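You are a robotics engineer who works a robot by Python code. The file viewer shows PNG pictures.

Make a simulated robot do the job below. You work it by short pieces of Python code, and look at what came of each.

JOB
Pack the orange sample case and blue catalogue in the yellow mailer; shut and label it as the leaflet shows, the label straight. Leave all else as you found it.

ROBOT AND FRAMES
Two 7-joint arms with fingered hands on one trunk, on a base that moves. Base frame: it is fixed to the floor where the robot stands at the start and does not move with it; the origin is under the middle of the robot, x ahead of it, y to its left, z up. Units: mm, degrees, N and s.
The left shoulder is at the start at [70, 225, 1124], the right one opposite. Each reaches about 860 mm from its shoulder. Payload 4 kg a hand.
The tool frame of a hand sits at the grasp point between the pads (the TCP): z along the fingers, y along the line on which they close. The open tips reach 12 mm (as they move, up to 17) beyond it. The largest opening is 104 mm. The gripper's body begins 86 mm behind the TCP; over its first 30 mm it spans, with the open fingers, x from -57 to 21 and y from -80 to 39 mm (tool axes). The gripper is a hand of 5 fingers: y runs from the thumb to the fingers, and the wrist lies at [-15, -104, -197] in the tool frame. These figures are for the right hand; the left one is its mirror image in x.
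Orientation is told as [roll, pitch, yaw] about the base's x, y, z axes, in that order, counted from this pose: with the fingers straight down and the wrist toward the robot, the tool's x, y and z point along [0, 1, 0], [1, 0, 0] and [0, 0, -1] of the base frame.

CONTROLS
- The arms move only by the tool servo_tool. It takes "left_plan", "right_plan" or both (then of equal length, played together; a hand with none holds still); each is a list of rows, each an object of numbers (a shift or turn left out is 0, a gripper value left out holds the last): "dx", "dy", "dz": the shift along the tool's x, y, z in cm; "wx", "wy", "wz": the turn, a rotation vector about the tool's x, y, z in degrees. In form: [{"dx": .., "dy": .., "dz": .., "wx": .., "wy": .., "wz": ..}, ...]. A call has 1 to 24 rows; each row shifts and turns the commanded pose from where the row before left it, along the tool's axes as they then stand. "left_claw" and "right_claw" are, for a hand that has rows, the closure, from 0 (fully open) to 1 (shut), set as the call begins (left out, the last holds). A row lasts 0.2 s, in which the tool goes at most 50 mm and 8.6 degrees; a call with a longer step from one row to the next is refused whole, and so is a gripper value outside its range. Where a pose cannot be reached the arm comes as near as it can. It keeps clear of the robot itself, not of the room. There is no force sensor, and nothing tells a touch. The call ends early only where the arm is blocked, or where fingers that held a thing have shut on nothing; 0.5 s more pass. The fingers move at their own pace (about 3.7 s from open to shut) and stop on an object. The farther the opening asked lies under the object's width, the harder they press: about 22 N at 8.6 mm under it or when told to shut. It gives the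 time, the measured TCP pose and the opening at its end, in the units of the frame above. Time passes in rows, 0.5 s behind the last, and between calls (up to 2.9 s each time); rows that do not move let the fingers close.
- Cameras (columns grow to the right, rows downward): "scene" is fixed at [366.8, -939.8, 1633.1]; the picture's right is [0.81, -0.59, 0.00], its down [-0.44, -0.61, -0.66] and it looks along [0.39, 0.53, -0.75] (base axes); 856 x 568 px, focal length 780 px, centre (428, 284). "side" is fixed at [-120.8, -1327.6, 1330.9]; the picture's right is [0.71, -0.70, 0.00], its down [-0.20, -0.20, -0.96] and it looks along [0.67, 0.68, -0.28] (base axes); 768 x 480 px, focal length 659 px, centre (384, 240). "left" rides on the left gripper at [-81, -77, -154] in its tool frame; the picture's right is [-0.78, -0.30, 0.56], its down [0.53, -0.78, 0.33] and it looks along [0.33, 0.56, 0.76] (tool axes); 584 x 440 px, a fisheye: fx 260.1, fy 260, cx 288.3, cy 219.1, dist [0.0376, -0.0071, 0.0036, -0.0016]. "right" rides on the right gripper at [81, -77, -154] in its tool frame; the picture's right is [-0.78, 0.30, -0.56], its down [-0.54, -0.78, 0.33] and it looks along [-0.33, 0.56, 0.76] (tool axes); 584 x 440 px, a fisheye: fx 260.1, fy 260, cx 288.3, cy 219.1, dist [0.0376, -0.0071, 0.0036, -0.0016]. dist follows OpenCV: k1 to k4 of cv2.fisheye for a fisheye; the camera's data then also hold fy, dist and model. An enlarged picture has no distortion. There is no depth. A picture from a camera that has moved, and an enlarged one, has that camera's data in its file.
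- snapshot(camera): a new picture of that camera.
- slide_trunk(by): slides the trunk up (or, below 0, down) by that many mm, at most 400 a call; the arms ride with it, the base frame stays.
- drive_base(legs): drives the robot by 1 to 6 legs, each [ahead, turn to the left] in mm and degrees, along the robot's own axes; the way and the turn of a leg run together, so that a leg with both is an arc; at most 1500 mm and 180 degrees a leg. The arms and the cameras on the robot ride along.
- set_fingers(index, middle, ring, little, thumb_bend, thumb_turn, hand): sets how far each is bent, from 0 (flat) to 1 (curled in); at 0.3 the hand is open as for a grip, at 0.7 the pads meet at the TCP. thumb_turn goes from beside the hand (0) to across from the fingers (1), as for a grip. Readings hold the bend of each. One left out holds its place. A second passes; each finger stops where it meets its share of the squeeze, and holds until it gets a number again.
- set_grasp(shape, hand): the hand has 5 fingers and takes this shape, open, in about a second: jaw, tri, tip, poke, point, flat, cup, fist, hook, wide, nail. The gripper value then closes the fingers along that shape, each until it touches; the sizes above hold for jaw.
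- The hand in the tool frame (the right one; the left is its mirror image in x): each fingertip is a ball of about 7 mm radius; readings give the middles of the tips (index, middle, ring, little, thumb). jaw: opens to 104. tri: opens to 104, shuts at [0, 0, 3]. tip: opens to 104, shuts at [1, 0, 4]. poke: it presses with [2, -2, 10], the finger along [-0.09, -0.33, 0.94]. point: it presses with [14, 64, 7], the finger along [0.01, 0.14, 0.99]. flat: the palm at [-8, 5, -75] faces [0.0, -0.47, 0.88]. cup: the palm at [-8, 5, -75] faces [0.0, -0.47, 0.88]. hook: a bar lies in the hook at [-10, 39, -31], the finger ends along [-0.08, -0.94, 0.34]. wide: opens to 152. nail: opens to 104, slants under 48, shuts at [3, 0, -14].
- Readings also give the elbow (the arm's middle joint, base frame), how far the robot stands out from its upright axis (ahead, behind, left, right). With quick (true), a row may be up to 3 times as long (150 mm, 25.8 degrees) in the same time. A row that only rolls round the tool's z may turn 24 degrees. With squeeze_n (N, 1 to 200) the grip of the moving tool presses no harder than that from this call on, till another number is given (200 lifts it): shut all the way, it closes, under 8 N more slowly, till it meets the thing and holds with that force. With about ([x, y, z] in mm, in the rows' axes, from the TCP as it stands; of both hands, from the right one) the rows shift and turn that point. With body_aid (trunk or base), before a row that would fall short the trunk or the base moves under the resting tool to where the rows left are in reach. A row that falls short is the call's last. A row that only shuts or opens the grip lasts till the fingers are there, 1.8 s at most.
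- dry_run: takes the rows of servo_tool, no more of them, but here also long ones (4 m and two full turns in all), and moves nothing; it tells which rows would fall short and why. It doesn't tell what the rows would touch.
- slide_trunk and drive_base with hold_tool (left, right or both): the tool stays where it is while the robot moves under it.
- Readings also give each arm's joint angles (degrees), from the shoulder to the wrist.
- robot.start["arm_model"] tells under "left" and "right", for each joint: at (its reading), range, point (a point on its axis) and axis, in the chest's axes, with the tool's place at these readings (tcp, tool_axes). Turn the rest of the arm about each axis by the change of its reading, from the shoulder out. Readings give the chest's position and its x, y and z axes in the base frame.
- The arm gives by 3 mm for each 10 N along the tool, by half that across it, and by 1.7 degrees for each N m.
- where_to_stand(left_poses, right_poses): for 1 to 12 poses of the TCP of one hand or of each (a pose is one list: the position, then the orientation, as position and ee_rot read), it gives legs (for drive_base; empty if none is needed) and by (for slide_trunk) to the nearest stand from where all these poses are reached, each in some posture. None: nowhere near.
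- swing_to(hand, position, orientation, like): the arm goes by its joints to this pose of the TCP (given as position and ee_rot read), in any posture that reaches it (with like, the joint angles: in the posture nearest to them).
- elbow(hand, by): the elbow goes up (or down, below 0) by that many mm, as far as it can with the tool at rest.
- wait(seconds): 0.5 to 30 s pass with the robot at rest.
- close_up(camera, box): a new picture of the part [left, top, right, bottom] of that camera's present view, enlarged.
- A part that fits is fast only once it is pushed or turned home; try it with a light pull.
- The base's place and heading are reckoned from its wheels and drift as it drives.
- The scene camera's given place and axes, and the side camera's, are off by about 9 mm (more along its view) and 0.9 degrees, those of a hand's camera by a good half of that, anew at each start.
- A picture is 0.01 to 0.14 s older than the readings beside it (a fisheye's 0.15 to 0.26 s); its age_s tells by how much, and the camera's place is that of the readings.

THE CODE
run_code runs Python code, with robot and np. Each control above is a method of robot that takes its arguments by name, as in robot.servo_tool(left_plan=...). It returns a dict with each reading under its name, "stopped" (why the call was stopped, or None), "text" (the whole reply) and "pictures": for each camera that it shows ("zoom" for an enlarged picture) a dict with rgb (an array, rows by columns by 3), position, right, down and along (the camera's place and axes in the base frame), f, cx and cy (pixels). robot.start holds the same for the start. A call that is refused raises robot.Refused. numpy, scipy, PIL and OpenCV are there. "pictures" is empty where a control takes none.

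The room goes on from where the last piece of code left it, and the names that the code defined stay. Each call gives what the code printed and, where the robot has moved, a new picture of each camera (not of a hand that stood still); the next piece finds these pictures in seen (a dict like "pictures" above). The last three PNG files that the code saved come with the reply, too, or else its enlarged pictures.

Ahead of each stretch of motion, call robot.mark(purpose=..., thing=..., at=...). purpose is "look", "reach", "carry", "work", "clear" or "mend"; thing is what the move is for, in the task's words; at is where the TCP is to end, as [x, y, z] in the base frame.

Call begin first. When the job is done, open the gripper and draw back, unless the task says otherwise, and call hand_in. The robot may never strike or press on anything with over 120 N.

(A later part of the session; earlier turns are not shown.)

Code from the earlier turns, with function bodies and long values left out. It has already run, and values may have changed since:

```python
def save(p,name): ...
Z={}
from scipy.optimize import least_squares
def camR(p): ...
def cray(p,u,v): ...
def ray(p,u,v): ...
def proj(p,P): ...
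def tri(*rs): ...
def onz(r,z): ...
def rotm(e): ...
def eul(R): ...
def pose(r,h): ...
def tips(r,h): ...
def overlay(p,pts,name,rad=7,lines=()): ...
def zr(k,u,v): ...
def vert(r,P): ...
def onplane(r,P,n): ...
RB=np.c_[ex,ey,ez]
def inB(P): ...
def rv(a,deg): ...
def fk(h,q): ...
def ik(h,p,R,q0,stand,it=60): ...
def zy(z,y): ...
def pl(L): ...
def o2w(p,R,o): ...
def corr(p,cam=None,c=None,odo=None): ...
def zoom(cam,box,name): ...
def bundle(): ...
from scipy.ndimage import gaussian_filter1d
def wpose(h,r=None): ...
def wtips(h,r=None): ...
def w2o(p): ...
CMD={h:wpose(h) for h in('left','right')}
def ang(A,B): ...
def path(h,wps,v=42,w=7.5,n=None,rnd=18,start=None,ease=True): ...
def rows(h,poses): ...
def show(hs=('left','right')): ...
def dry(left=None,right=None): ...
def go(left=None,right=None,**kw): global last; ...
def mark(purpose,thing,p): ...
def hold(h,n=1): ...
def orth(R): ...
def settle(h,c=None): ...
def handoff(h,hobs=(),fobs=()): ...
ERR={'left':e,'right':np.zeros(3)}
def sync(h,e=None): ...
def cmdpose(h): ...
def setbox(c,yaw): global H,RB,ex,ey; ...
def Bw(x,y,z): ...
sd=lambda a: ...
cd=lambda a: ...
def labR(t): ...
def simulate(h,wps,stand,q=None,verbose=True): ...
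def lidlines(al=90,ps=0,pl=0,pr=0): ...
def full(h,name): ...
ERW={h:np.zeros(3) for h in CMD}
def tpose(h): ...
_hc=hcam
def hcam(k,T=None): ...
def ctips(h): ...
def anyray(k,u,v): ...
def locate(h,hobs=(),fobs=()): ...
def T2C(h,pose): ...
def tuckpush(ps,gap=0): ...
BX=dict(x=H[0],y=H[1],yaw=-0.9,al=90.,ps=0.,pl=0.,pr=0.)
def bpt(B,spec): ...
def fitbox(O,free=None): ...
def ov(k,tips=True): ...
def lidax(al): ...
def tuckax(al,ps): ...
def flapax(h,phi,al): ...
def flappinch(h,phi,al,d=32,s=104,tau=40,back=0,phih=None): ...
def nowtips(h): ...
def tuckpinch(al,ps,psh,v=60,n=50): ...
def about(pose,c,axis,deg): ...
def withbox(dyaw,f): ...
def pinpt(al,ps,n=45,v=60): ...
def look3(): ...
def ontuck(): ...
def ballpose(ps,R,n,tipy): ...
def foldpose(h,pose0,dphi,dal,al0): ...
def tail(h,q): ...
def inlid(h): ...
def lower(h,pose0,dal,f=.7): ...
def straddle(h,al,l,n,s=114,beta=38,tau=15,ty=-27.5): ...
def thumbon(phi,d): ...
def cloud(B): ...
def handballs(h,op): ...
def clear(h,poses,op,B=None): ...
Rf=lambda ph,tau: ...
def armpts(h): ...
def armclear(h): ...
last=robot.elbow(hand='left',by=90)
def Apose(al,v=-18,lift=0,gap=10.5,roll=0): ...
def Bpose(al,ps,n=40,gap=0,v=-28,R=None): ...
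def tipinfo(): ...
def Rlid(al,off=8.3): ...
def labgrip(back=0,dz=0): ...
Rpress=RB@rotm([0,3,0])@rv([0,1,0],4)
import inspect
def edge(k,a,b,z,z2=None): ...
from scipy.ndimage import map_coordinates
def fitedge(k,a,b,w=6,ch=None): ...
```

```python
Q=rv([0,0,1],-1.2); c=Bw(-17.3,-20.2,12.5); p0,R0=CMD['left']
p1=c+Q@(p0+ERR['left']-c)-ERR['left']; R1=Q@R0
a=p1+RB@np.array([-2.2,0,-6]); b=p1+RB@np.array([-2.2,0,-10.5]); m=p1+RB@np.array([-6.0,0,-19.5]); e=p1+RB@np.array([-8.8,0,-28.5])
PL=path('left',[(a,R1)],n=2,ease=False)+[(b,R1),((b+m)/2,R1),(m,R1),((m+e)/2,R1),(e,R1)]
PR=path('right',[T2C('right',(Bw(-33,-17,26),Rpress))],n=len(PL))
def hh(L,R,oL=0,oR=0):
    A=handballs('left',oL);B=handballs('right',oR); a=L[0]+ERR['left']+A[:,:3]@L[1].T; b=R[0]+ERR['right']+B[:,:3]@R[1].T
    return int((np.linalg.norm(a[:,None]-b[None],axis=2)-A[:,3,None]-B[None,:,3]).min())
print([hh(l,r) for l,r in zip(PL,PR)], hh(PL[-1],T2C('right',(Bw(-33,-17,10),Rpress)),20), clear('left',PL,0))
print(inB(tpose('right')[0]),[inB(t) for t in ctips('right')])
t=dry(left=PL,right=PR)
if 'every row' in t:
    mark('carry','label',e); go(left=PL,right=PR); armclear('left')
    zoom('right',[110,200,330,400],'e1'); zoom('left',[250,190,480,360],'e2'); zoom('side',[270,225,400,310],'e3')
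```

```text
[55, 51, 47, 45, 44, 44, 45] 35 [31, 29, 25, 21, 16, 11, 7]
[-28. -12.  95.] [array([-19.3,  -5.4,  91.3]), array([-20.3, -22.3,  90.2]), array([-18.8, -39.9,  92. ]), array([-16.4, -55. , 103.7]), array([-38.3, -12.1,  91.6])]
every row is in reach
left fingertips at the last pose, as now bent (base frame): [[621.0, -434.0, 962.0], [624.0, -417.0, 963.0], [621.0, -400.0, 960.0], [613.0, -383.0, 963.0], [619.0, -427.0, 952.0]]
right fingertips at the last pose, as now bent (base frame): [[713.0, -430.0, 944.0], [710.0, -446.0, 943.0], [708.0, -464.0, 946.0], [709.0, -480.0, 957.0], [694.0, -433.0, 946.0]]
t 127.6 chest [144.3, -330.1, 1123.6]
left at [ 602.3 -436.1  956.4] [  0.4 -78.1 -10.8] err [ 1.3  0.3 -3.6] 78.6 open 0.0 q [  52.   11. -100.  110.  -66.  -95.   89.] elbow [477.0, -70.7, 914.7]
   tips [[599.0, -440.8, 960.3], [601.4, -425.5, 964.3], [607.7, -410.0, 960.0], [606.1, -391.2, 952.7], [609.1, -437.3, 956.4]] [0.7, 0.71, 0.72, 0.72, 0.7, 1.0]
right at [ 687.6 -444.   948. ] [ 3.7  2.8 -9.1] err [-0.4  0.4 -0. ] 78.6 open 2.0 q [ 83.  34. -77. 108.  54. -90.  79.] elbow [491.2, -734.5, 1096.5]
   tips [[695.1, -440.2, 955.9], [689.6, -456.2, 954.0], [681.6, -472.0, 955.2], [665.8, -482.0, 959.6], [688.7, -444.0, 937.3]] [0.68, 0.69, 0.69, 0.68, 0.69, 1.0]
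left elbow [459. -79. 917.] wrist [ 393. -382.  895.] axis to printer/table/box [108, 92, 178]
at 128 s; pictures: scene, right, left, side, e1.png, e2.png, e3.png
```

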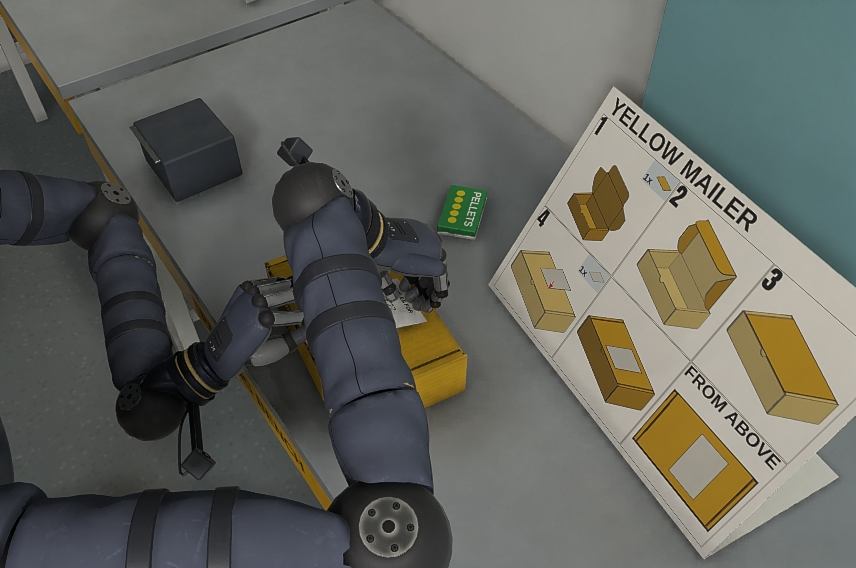

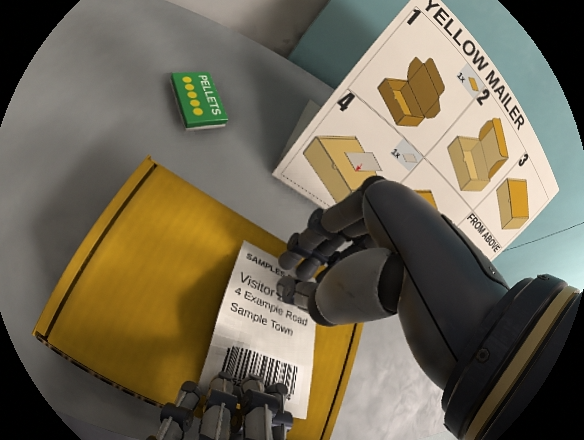

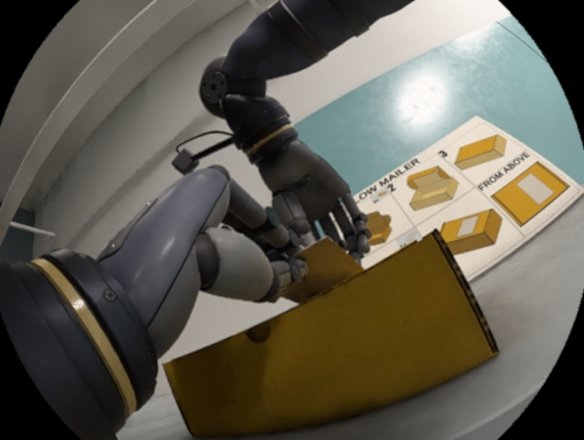

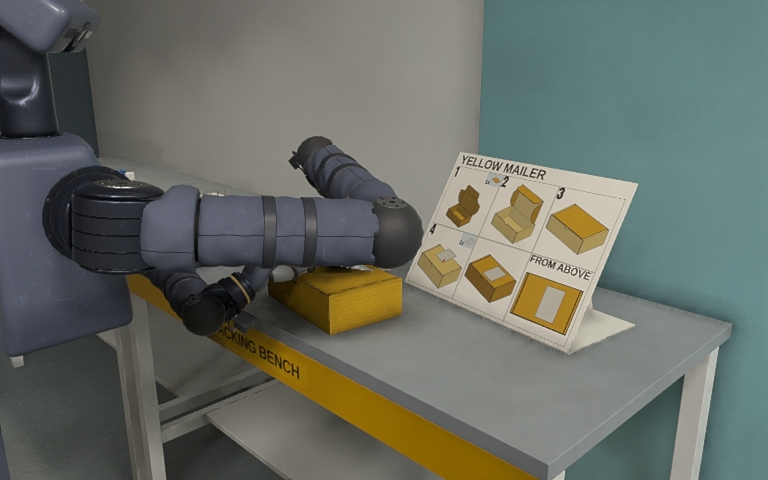

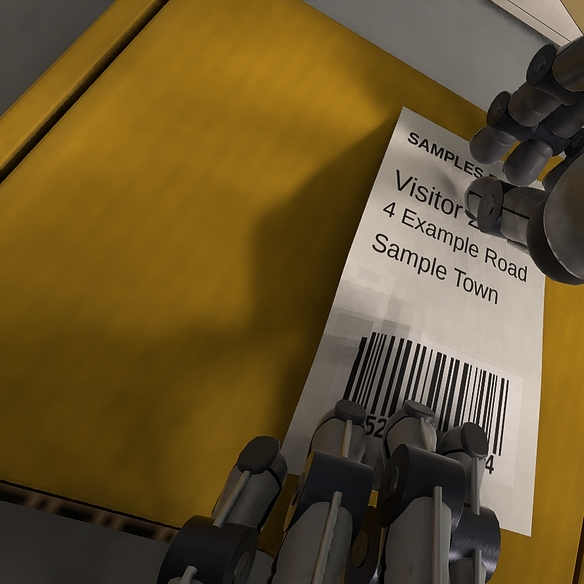

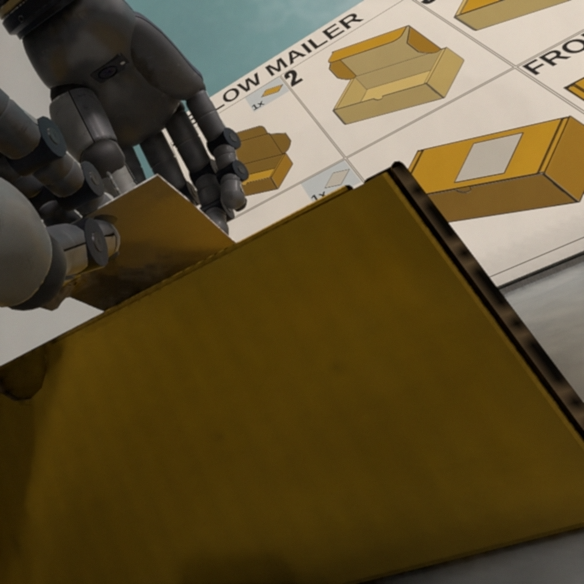

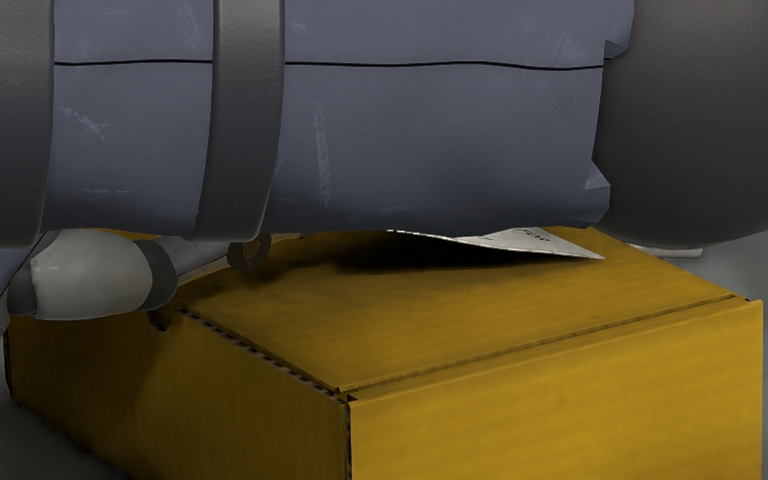

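```python
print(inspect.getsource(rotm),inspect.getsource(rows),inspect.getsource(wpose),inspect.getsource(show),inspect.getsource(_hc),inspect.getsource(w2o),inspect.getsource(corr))
R0=np.array([[0,1,0],[1,0,0],[0,0,-1.]])
show()
zoom('scene',[340,250,490,400],'e4')
zoom('right',[130,140,320,330],'e5')
```

```text
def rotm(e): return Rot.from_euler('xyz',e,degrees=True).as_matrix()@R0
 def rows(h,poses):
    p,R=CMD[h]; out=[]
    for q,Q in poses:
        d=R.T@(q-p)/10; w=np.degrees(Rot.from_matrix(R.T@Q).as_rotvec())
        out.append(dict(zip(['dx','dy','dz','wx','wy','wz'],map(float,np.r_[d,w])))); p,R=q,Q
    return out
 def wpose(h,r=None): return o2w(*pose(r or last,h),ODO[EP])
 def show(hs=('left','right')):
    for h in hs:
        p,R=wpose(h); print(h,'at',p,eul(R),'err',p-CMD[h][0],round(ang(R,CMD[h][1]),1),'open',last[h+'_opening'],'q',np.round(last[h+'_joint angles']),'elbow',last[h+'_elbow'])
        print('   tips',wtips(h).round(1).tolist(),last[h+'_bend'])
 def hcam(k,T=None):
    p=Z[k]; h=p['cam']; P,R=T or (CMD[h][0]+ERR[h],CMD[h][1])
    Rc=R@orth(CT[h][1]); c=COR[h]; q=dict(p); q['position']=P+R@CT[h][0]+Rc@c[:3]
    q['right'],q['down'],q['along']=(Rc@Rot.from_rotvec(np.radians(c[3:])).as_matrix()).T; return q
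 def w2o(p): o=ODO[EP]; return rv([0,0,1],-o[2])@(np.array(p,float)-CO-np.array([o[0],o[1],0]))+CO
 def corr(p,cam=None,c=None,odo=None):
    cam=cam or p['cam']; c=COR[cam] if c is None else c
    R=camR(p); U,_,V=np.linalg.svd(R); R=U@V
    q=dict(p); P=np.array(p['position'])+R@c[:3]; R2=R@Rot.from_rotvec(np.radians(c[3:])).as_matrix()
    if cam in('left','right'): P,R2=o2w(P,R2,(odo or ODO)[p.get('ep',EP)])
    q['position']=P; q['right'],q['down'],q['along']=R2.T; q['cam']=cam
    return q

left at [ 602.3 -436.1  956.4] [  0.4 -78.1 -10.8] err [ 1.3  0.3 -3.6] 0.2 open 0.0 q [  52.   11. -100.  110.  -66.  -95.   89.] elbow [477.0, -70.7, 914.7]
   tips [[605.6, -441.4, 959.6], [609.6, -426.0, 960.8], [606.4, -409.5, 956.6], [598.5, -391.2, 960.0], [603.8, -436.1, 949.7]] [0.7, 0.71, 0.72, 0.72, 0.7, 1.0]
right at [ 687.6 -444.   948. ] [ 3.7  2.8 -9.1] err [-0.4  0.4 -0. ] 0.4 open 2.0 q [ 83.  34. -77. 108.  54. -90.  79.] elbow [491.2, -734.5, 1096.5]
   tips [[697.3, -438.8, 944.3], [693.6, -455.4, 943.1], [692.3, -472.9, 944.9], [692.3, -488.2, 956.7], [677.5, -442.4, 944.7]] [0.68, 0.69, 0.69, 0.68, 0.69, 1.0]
at 128 s; pictures: e4.png, e5.png
```

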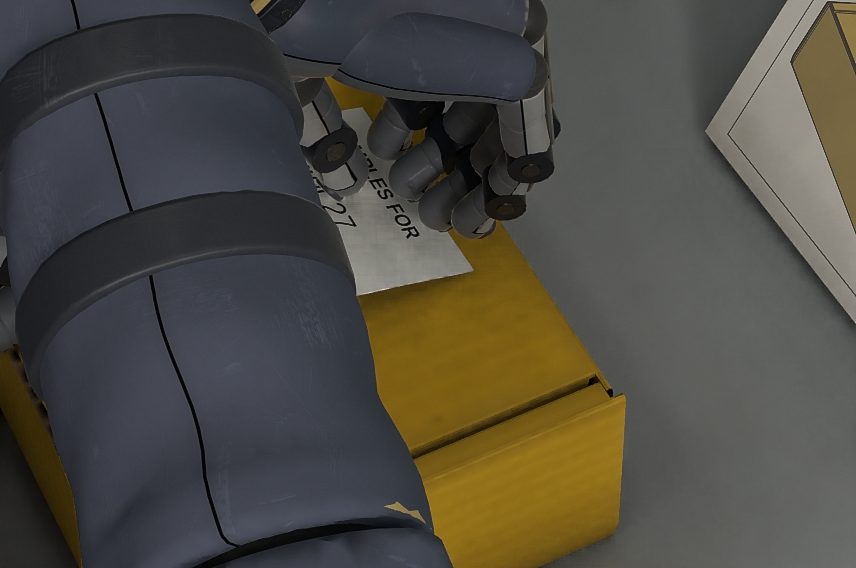

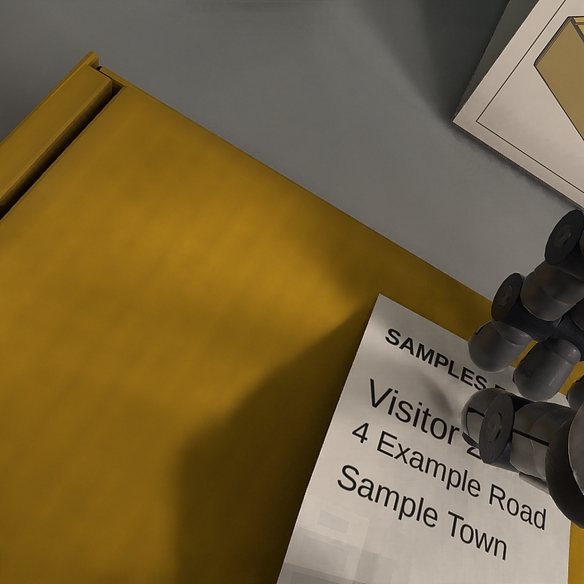

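```python
edge('e5',*fitedge('e5',(135,86),(488,299)),924.5)
edge('e5',*fitedge('e5',(380,294),(466,340)),925.5)
edge('e4',(473,270),(361,107),925.5)
edge('e4',(592,380),(500,222),925)
Pq,er=tri(anyray('e4',473,270),anyray('e3',604,258)); print(inB(Pq),er)
Pq,er=tri(anyray('e4',361,107),anyray('e5',380,294)); print(inB(Pq),er)
Pq,er=tri(anyray('e1',531,536),anyray('e2',157,174)); print('NR',inB(Pq),er)
print(inB(onz(anyray('e5',124,86),925.5)))
print([inB(t) for t in ctips('right')])
ov('e4')
```

```text
e5 [ -0.1 107.9   1. ] [ -1.1 -12.3   1. ] -0.47
e5 [-18.5  20.6   2. ] [-17.9 -10.    2. ] 1.03
e4 [-17.8 -56.8   2. ] [-19.2  19.4   2. ] 1.05
e4 [  -5.3 -110.     1.5] [ -1.5 -43.3   1.5] -3.29
[-17.6 -56.5   1.5] [0.1, 0.1]
[-18.5  20.4   0.9] [0.3, 0.3]
NR [-126.2  -56.5   37.3] [0.0, 0.0]
[ -2.5 109.7   2. ]
[array([-24.3, -10.4,  22.3]), array([-25.3, -27.3,  21.2]), array([-23.8, -44.9,  23. ]), array([-21.4, -60. ,  34.7]), array([-43.3, -17.1,  22.6])]
at 128 s; pictures: e4.png
```

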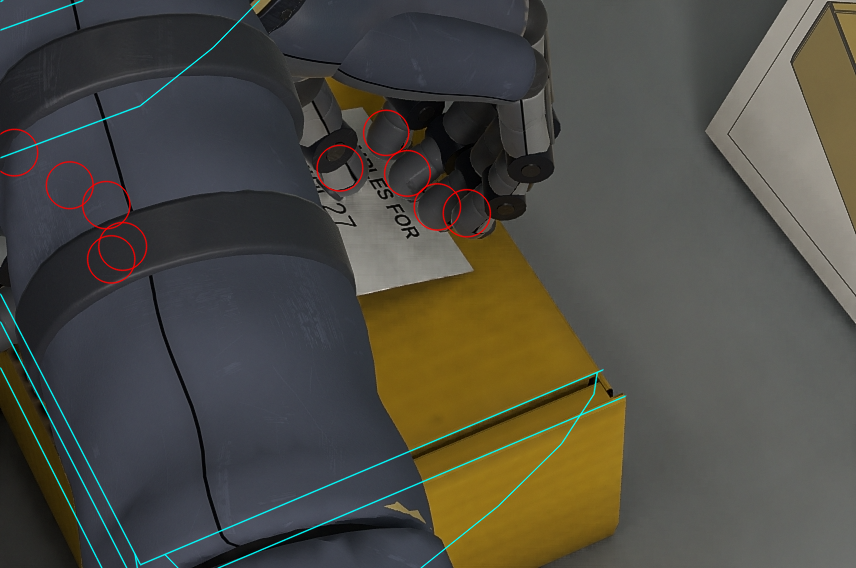

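```python
tg=T2C('right',(Bw(-33,-10,10.0),Rpress))
PR=[T2C('right',(Bw(-33,v,z),Rpress)) for v,z in ((-13,23),(-10,18),(-10,13.5),(-10,11),(-10,10))]
mark('work','label',tg[0]); go(right=PR)
zoom('right',[130,160,340,400],'f1'); zoom('scene',[340,250,490,400],'f2'); zoom('side',[270,235,400,320],'f3')
```

```text
t 129.1 chest [144.9, -330.1, 1125.3]
right at [ 689.8 -436.1  936.3] [ 4.   2.6 -9.2] err [0.6 1.4 4.3] 0.4 open 2.6 q [ 82.  33. -78. 107.  52. -89.  80.] elbow [491.4, -727.0, 1088.5]
   tips [[699.2, -431.9, 931.8], [696.1, -448.1, 932.3], [694.4, -465.1, 933.1], [694.4, -480.4, 944.8], [679.7, -434.5, 933.0]] [0.69, 0.7, 0.69, 0.68, 0.69, 1.0]
at 129 s; pictures: scene, right, side, f1.png, f2.png, f3.png
```

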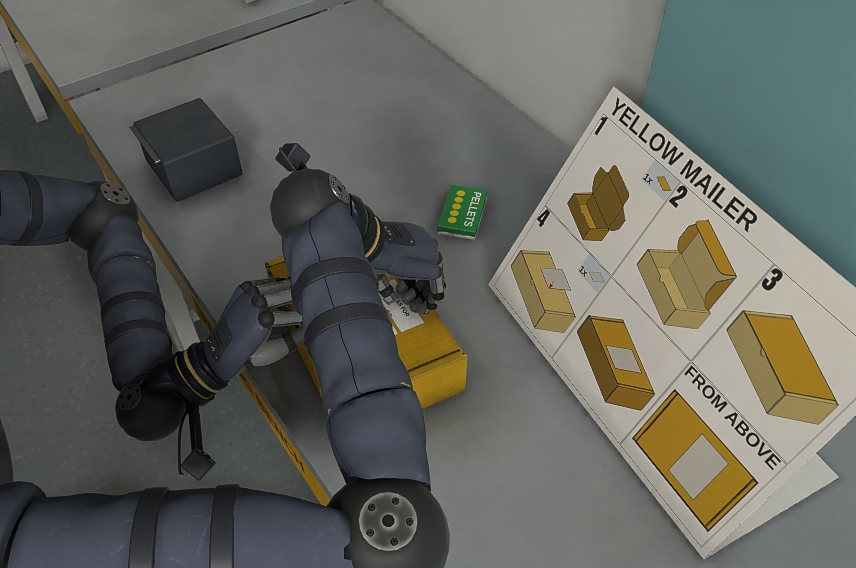

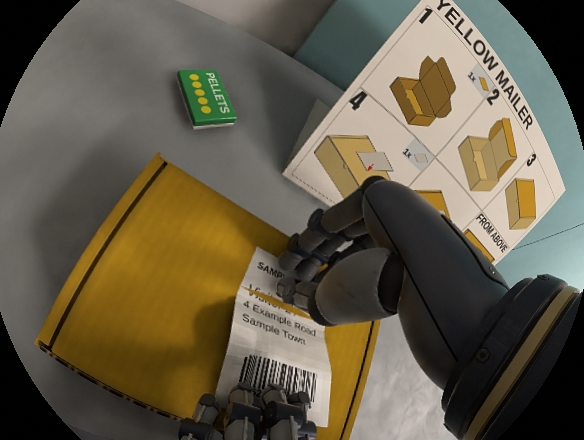

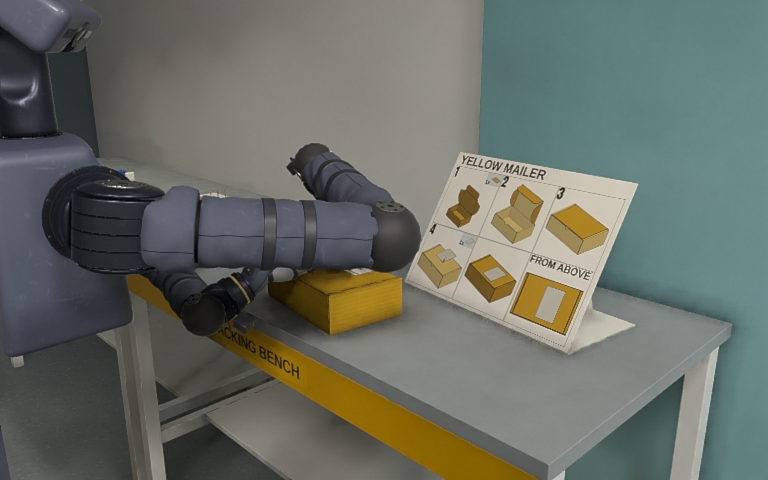

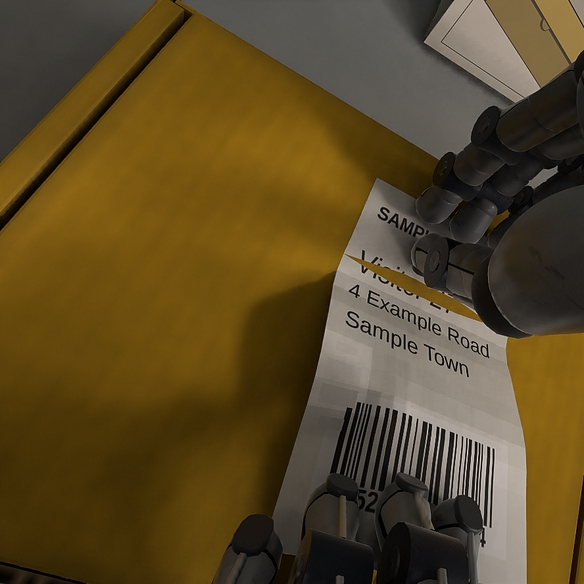

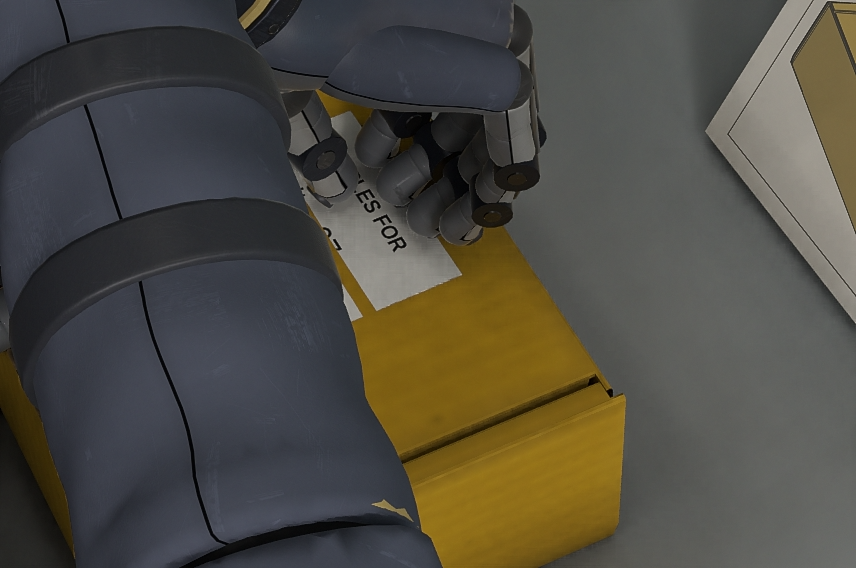

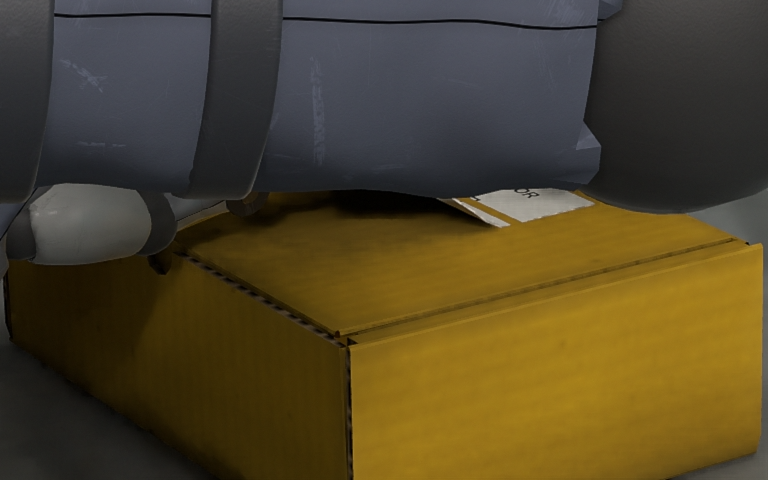

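```python
edge('f2',(462,275),(350,112),925)
edge('f2',*fitedge('f2',(462,275),(377,310)),925)
edge('f1',*fitedge('f1',(200,13),(435,158)),924.5)
edge('f1',*fitedge('f1',(376,179),(345,252)),925)
zoom('right',[215,235,345,365],'f4')
```

```text
f2 [-21.5 -56.7   1.5] [-23.1  19.5   1.5] 1.19
f2 [-21.5 -56.4   1.5] [-50.5 -56.9   1.5] 1.0
f1 [ -2.7 105.6   1. ] [-3.3  0.4  1. ] -0.36
f1 [-25.5  20.4   1.5] [-55.6  20.    1.5] 0.87
at 129 s; pictures: f4.png
```

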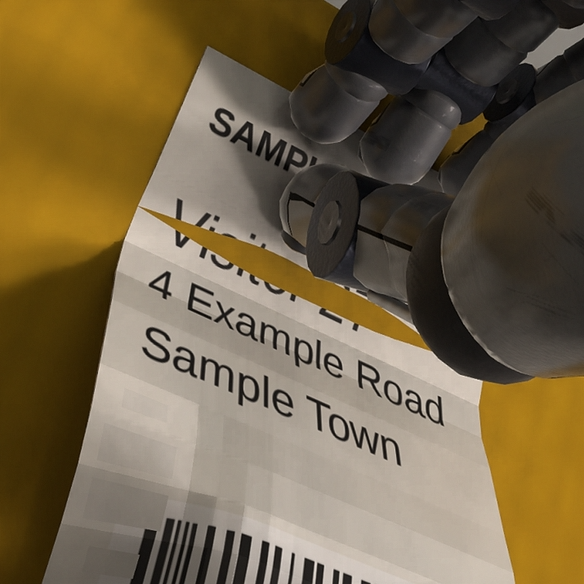

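```python
pL,RL_=CMD['left']
PL=[(pL+RB@np.array([0,0,z]),RL_) for z in (1,2.5,4)]
PL+=path('left',[(pL+RB@np.array([-68,0,8]),RL_)],start=PL[-1],n=6)
print(clear('left',PL,18)); t=dry(left=PL)
if 'every row' in t:
    mark('clear','label',PL[-1][0]); go(left=PL,left_claw=0.82); armclear('left')
    zoom('right',[140,200,350,410],'g1'); zoom('scene',[290,250,480,410],'g2'); zoom('side',[270,235,400,320],'g3')
```

```text
[4, 5, 7, 7, 9, 16, 24, 33, 38]
every row is in reach
left fingertips at the last pose, as now bent (base frame): [[554.0, -422.0, 970.0], [557.0, -406.0, 971.0], [554.0, -390.0, 968.0], [546.0, -372.0, 971.0], [552.0, -417.0, 961.0]]
t 131.4 chest [144.2, -330.9, 1124.2]
left at [ 535.5 -426.5  966.9] [  0.4 -78.1 -10.8] err [ 1.6 -1.2 -1.1] 0.2 open 19.7 q [ 42.  11. -99. 119. -76. -95.  78.] elbow [435.8, -67.9, 876.7]
   tips [[540.9, -434.6, 982.7], [544.5, -416.8, 982.3], [543.4, -400.5, 983.2], [535.5, -383.3, 987.3], [535.0, -425.6, 949.9]] [0.62, 0.63, 0.63, 0.63, 0.62, 1.0]
left elbow [421. -78. 878.] wrist [ 326. -372.  907.] axis to printer/table/box [146, 107, 230]
at 131 s; pictures: scene, left, side, g1.png, g2.png, g3.png
```

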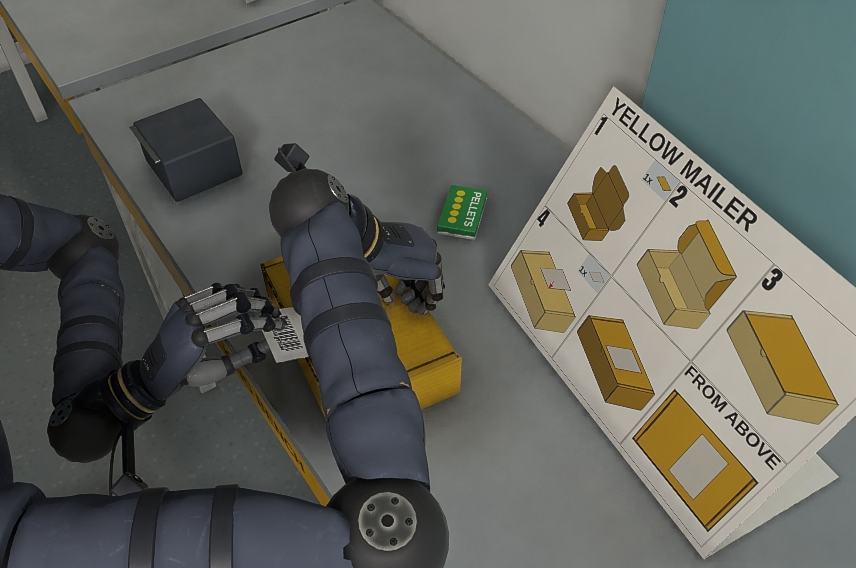

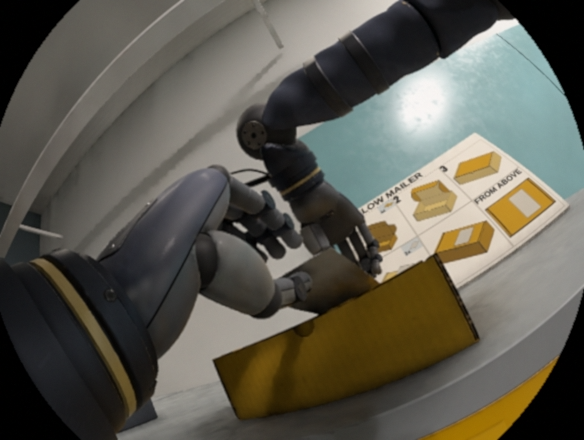

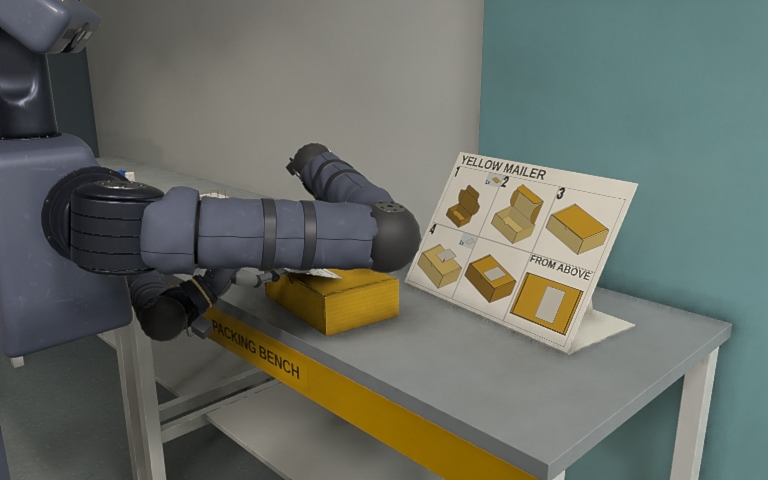

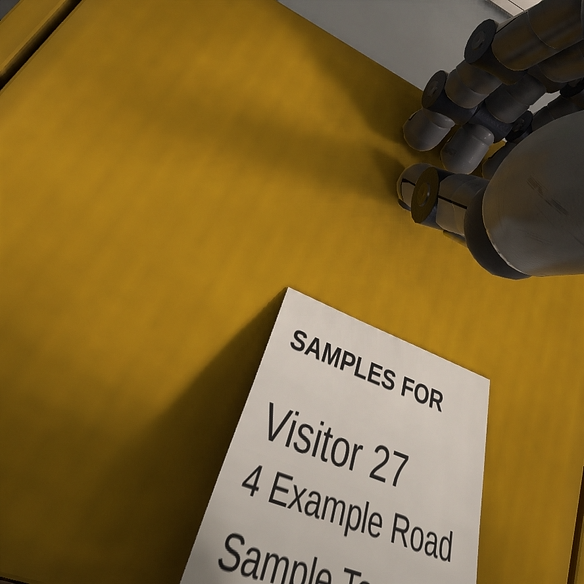

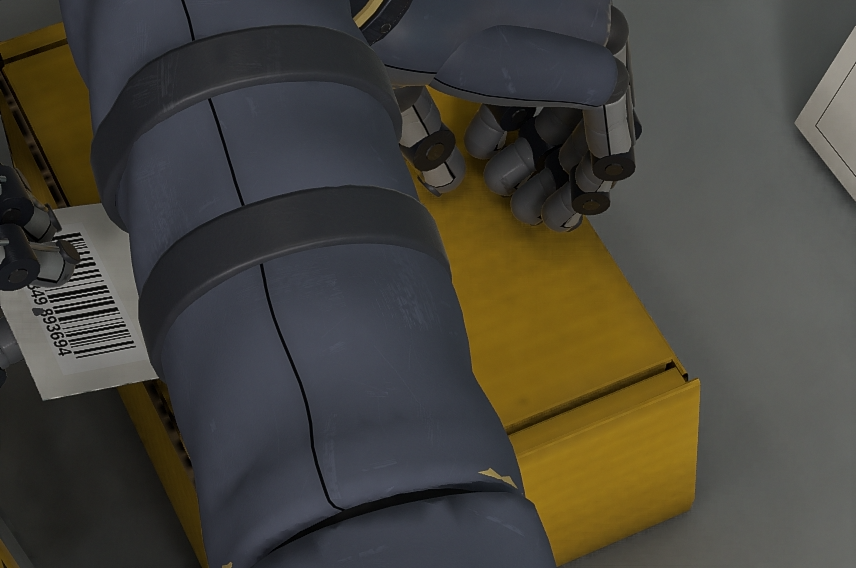

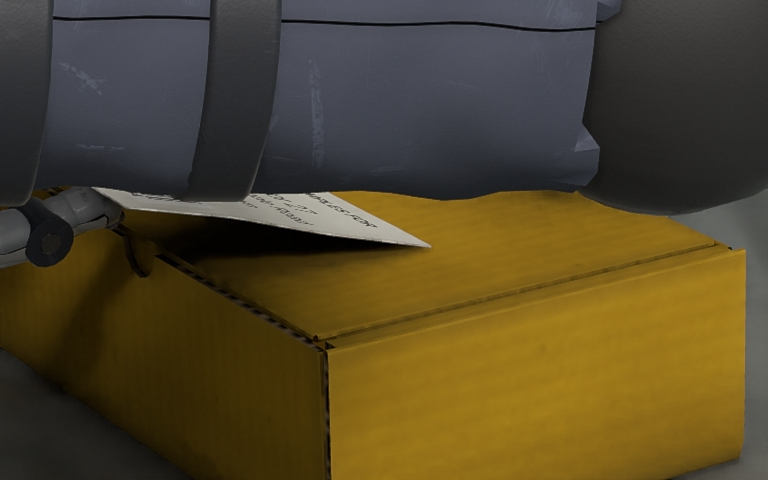

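```python
zoom('scene',[240,295,330,375],'h1'); zoom('left',[255,225,385,335],'h2'); zoom('side',[235,245,345,305],'h3')
print(last['text'])
```

```text
t: 131.4
left_position: [551.4, -417.4, 966.9]
left_ee_rot: [0.4, -78.1, -10.6]
left_opening: 19.7
left_shape: jaw
left_bend: [0.62, 0.63, 0.63, 0.63, 0.62, 1.0]
left_fingertips: [[-6.9, 16.9, 3.4], [11.2, 16.5, 3.8], [27.0, 16.6, -0.3], [42.5, 18.3, -11.8], [0.8, -16.8, 2.9]]
left_joint angles: [41.8, 10.8, -99.4, 119.3, -76.4, -95.1, 78.4]
left_elbow: [435.8, -67.9, 876.7]
right_position: [704.7, -427.2, 935.5]
right_ee_rot: [3.8, 2.6, -9.1]
right_opening: 2.6
right_shape: jaw
right_bend: [0.69, 0.7, 0.69, 0.68, 0.69, 1.0]
right_fingertips: [[6.0, 9.3, 3.9], [-11.1, 8.3, 2.9], [-28.0, 9.3, 0.8], [-42.3, 11.2, -12.0], [-0.3, -10.1, 3.8]]
right_joint angles: [81.9, 32.8, -77.8, 107.0, 52.3, -89.7, 79.7]
right_elbow: [492.9, -724.7, 1084.3]
left joints allow a turn about the tool's z of: [200.0, -60.0]
trunk travel left (down, up): [-619.0, 321.0]
robot x, y, heading: [142.6, -333.0, -0.9]
stands out: [611.0, 270.0, 334.0, 456.0]
chest position: [144.2, -330.9, 1124.2]
chest axes: [[0.9998, -0.0192, 0.0009], [0.0192, 0.9998, 0.0], [-0.0009, 0.0, 1.0]]
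at 131 s; pictures: h1.png, h2.png, h3.png
```

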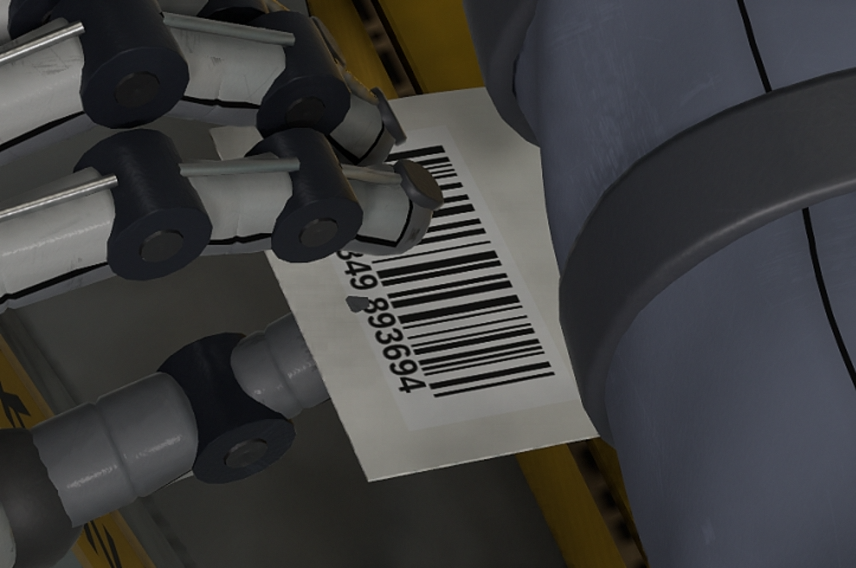

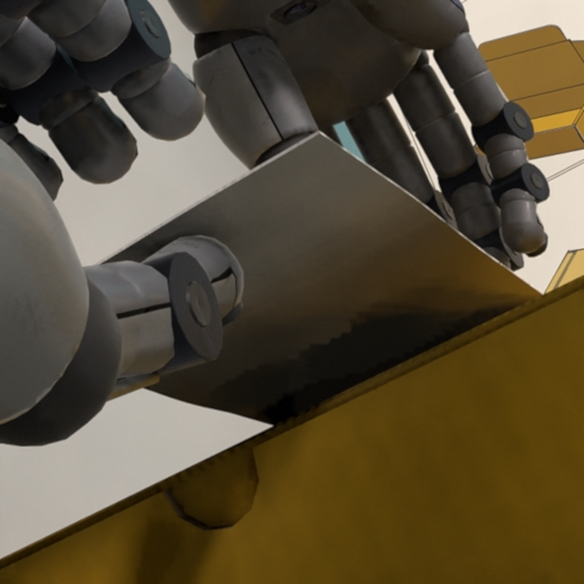

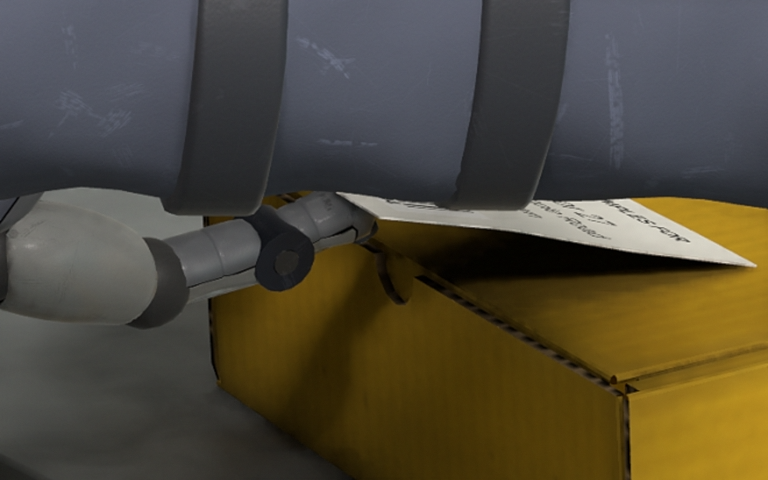

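```python
BXold=dict(BX)
zoom('side',[255,225,415,345],'h4'); zoom('scene',[240,230,330,300],'h5'); zoom('right',[20,130,260,400],'h6')
for nm,obs in (('NR',[('h1',369,481),('h3',381,219)]),('NR3',[('h1',369,481),('h2',319,131),('h3',381,219)]),('FR',[('g1',490,379),('h3',757,266)])):
    Pq,er=tri(*[anyray(*o) for o in obs]); print(nm,inB(Pq),er)
print(inB(onz(anyray('g1',288,287),925)),inB(onz(anyray('g1',490,379),925)),[inB(t) for t in ctips('left')])
```

```text
NR [-196.3  -58.4   36.1] [0.4, 0.4]
NR3 [-196.3  -57.    35.9] [0.8, 1.5, 1.0]
FR [-87.4 -59.1   0.9] [0.1, 0.1]
[-86.3  16.7   1.5] [-87.4 -58.7   1.5] [array([-183.4,  -30.2,   59.3]), array([-182.7,  -12.1,   58.8]), array([-186.4,    3.7,   59.8]), array([-196.9,   19.5,   63.9]), array([-190.7,  -22.4,   26.5])]
at 131 s; pictures: h4.png, h5.png, h6.png
```

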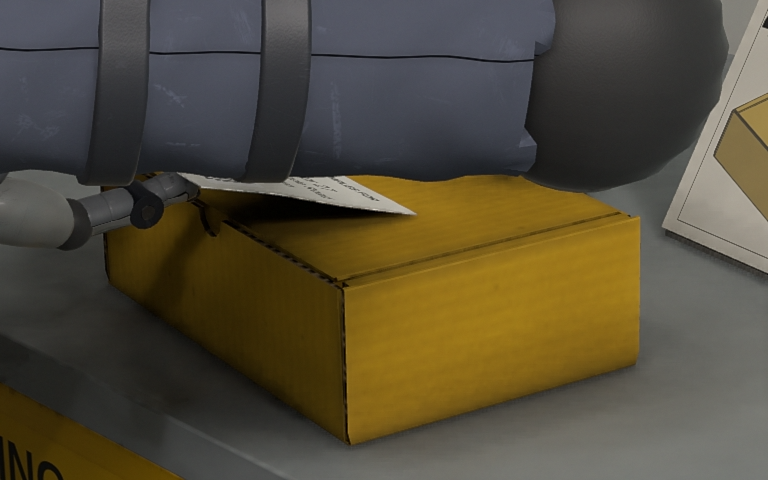

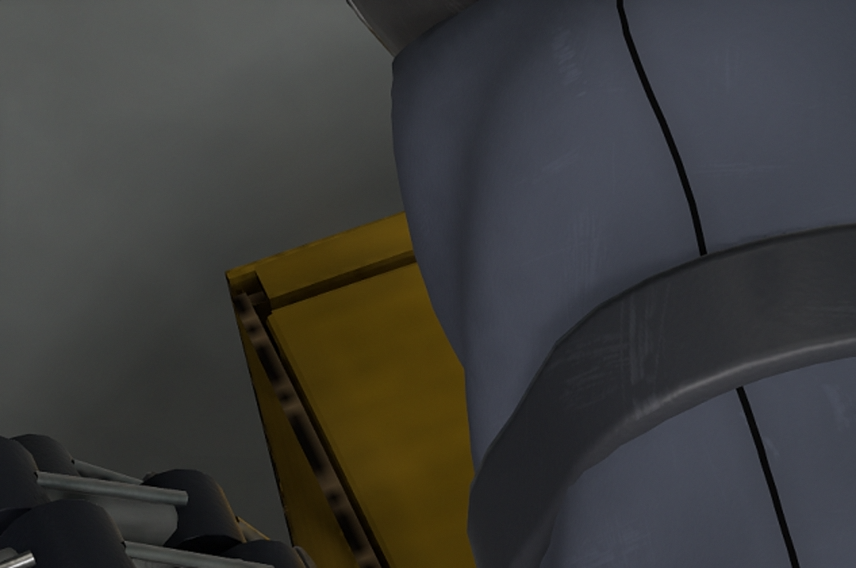

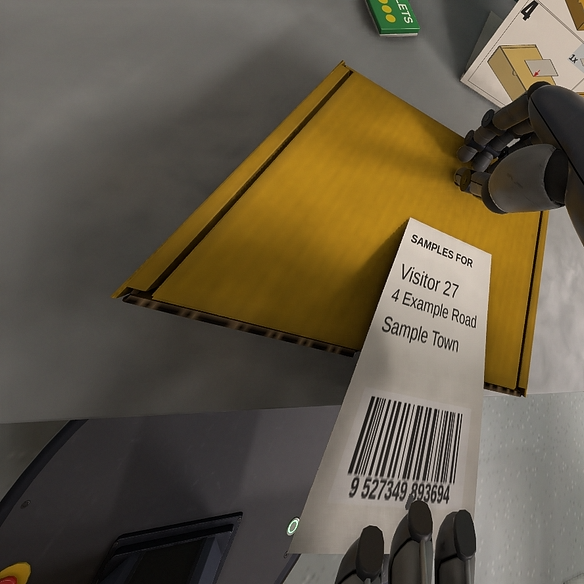

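```python
fitbox([('FL','h5',226,271),('BR','g2',699,379),('FR','h4',343,289),('BR','h4',640,216),('FRb','h4',348,445),('BRb','h4',637,364),('FLb','h4',108,280),('BRb','g2',692,509)],free=['x','y','yaw'])
print('moved',BX['x']-BXold['x'],BX['y']-BXold['y'],BX['yaw']-BXold['yaw'])
E0=(ERR['right'].copy(),ERW['right'].copy()); print(E0)
locate('right',hobs=[(bpt(BX,'FL'),'h6',111,297),(bpt(BX,'BL'),'h6',342,60),(bpt(BX,'FR'),'h6',526,397)],fobs=[(0,'g2',486,139),(1,'g2',505,175),(2,'g2',531,206),(4,'g2',438,174)])
E1=(ERR['right'].copy(),ERW['right'].copy())
print([inB(t) for t in ctips('right')])
for nm,obs in (('NR',[('h1',369,481),('h3',381,219)]),('NL',[('h1',210,128),('h6',286,553)]),('FR',[('h6',491,253),('h3',757,266)])):
    Pq,er=tri(*[anyray(*o) for o in obs]); print(nm,inB(Pq),er)
print(inB(onz(anyray('h6',410,217),925)))
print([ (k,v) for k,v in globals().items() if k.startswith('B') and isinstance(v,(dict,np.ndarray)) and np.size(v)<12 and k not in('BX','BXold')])
s0=dict(robot.start['pictures']['scene']); s0['cam']='scene'
overlay(corr(s0),[], 'i1',lines=[[bpt(BX,k) for k in('FL','FR','BR','BL','FL')],[bpt(BX,k) for k in('FLb','FRb','BRb')]])
ov('g2')
```

```text
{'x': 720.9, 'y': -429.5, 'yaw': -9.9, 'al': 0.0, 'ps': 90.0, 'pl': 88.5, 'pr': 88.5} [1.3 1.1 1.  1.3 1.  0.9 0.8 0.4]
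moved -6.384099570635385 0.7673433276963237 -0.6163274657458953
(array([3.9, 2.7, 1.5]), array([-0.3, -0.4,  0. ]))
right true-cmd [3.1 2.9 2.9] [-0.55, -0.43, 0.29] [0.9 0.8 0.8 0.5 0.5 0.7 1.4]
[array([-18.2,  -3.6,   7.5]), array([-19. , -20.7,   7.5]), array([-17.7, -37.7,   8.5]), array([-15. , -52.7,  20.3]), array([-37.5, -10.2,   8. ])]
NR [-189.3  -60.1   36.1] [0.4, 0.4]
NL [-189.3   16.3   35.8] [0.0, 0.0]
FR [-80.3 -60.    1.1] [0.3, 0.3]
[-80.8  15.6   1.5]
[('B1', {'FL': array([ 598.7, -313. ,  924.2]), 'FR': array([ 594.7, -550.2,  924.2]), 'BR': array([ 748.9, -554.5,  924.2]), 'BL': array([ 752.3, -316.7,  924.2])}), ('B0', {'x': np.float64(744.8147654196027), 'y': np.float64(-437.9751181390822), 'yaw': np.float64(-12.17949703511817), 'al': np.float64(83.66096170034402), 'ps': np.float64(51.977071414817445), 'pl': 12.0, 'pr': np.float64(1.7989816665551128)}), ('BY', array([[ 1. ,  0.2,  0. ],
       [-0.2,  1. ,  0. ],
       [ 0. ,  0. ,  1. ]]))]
at 131 s; pictures: i1.png, g2.png
```

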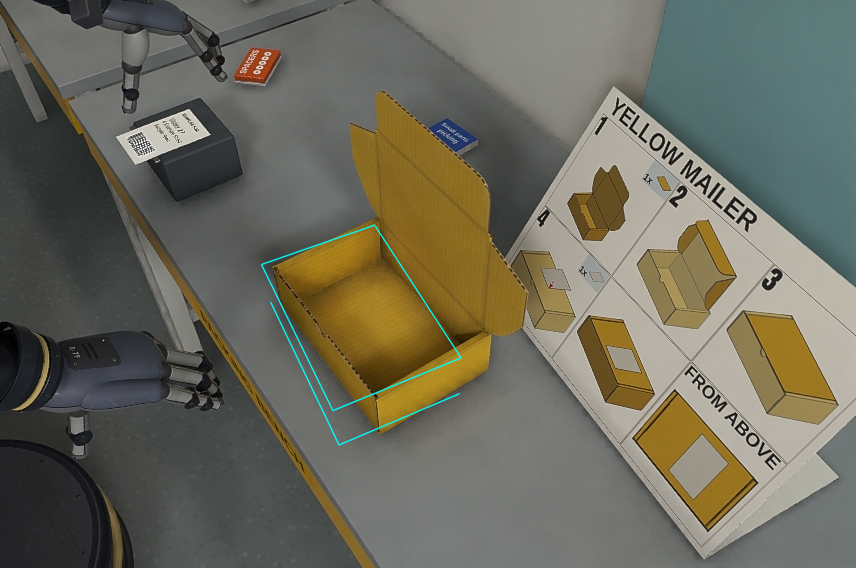

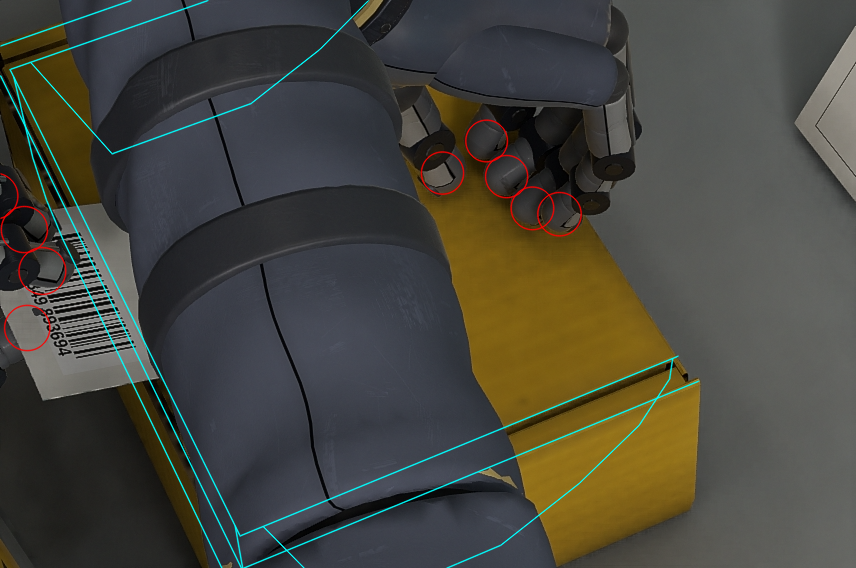

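```python
st={k:onz(ray(corr(s0),*uv),924.2) for k,uv in dict(FL=(274,266),FR=(378,400),BR=(491,335),BL=(379,219)).items()}
c_start=np.mean(list(st.values()),axis=0); print('start centre',c_start,'now',Bw(-76.6,0,0),np.linalg.norm((c_start-Bw(-76.6,0,0))[:2]))
def prof(k,us,v,vr):
    im=Z[k]['rgb'].astype(float); out=[]
    for u in us:
        col=im[vr[0]:vr[1],u-2:u+3,2].mean(1); g=np.gradient(gaussian_filter1d(col,1)); j=np.argmin(g); jj=j+(g[j-1]-g[j+1])/(2*(g[j-1]-2*g[j]+g[j+1]))
        o,d=anyray(k,u,vr[0]+jj); n=RB[:,1]; s=((Bw(0,v,0)-o)@n)/(d@n); out.append(inB(o+s*d)[[0,2]])
    out=np.array(out); print(out.round(1).tolist()); print(np.degrees(np.arctan2(-np.diff(out[:,1]),np.diff(out[:,0]))).round())
prof('h3',range(388,756,36),-60,(205,285))
prof('e3',range(400,600,28),-57.5,(222,270))
zoom('right',[170,330,330,440],'i2')
print(inB(tri(anyray('h1',358,303),anyray('h6',409,498))[0]), inB(onz(anyray('h1',358,303),923.5+33.7)), [inB(t) for t in ctips('left')])
ov('h1'); ov('h3')
```

```text
start centre [ 674.3 -421.7  924.2] now [ 645.4 -416.3  923.5] 29.387683283454326
[[-186.9, 35.3], [-177.1, 32.5], [-167.1, 29.6], [-157.0, 26.7], [-146.9, 23.3], [-136.6, 19.4], [-126.2, 15.6], [-115.7, 11.9], [-105.1, 8.6], [-94.3, 5.1], [-83.4, 1.7]]
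[16. 16. 16. 19. 20. 20. 19. 17. 18. 18.]
[[-90.4, 26.5], [-79.9, 23.1], [-69.3, 19.3], [-58.6, 15.5], [-47.8, 12.0], [-36.8, 9.1], [-25.7, 5.9], [-14.5, 2.6]]
[18. 19. 20. 18. 15. 16. 16.]
[-179.3  -25.4   33.3] [-179.7  -25.4   33.7] [array([-176.6,  -31.9,   59.3]), array([-176.1,  -13.8,   58.8]), array([-180. ,    2.1,   59.8]), array([-190.7,   17.7,   63.9]), array([-184.1,  -24.1,   26.5])]
at 131 s; pictures: i2.png, h1.png, h3.png
```

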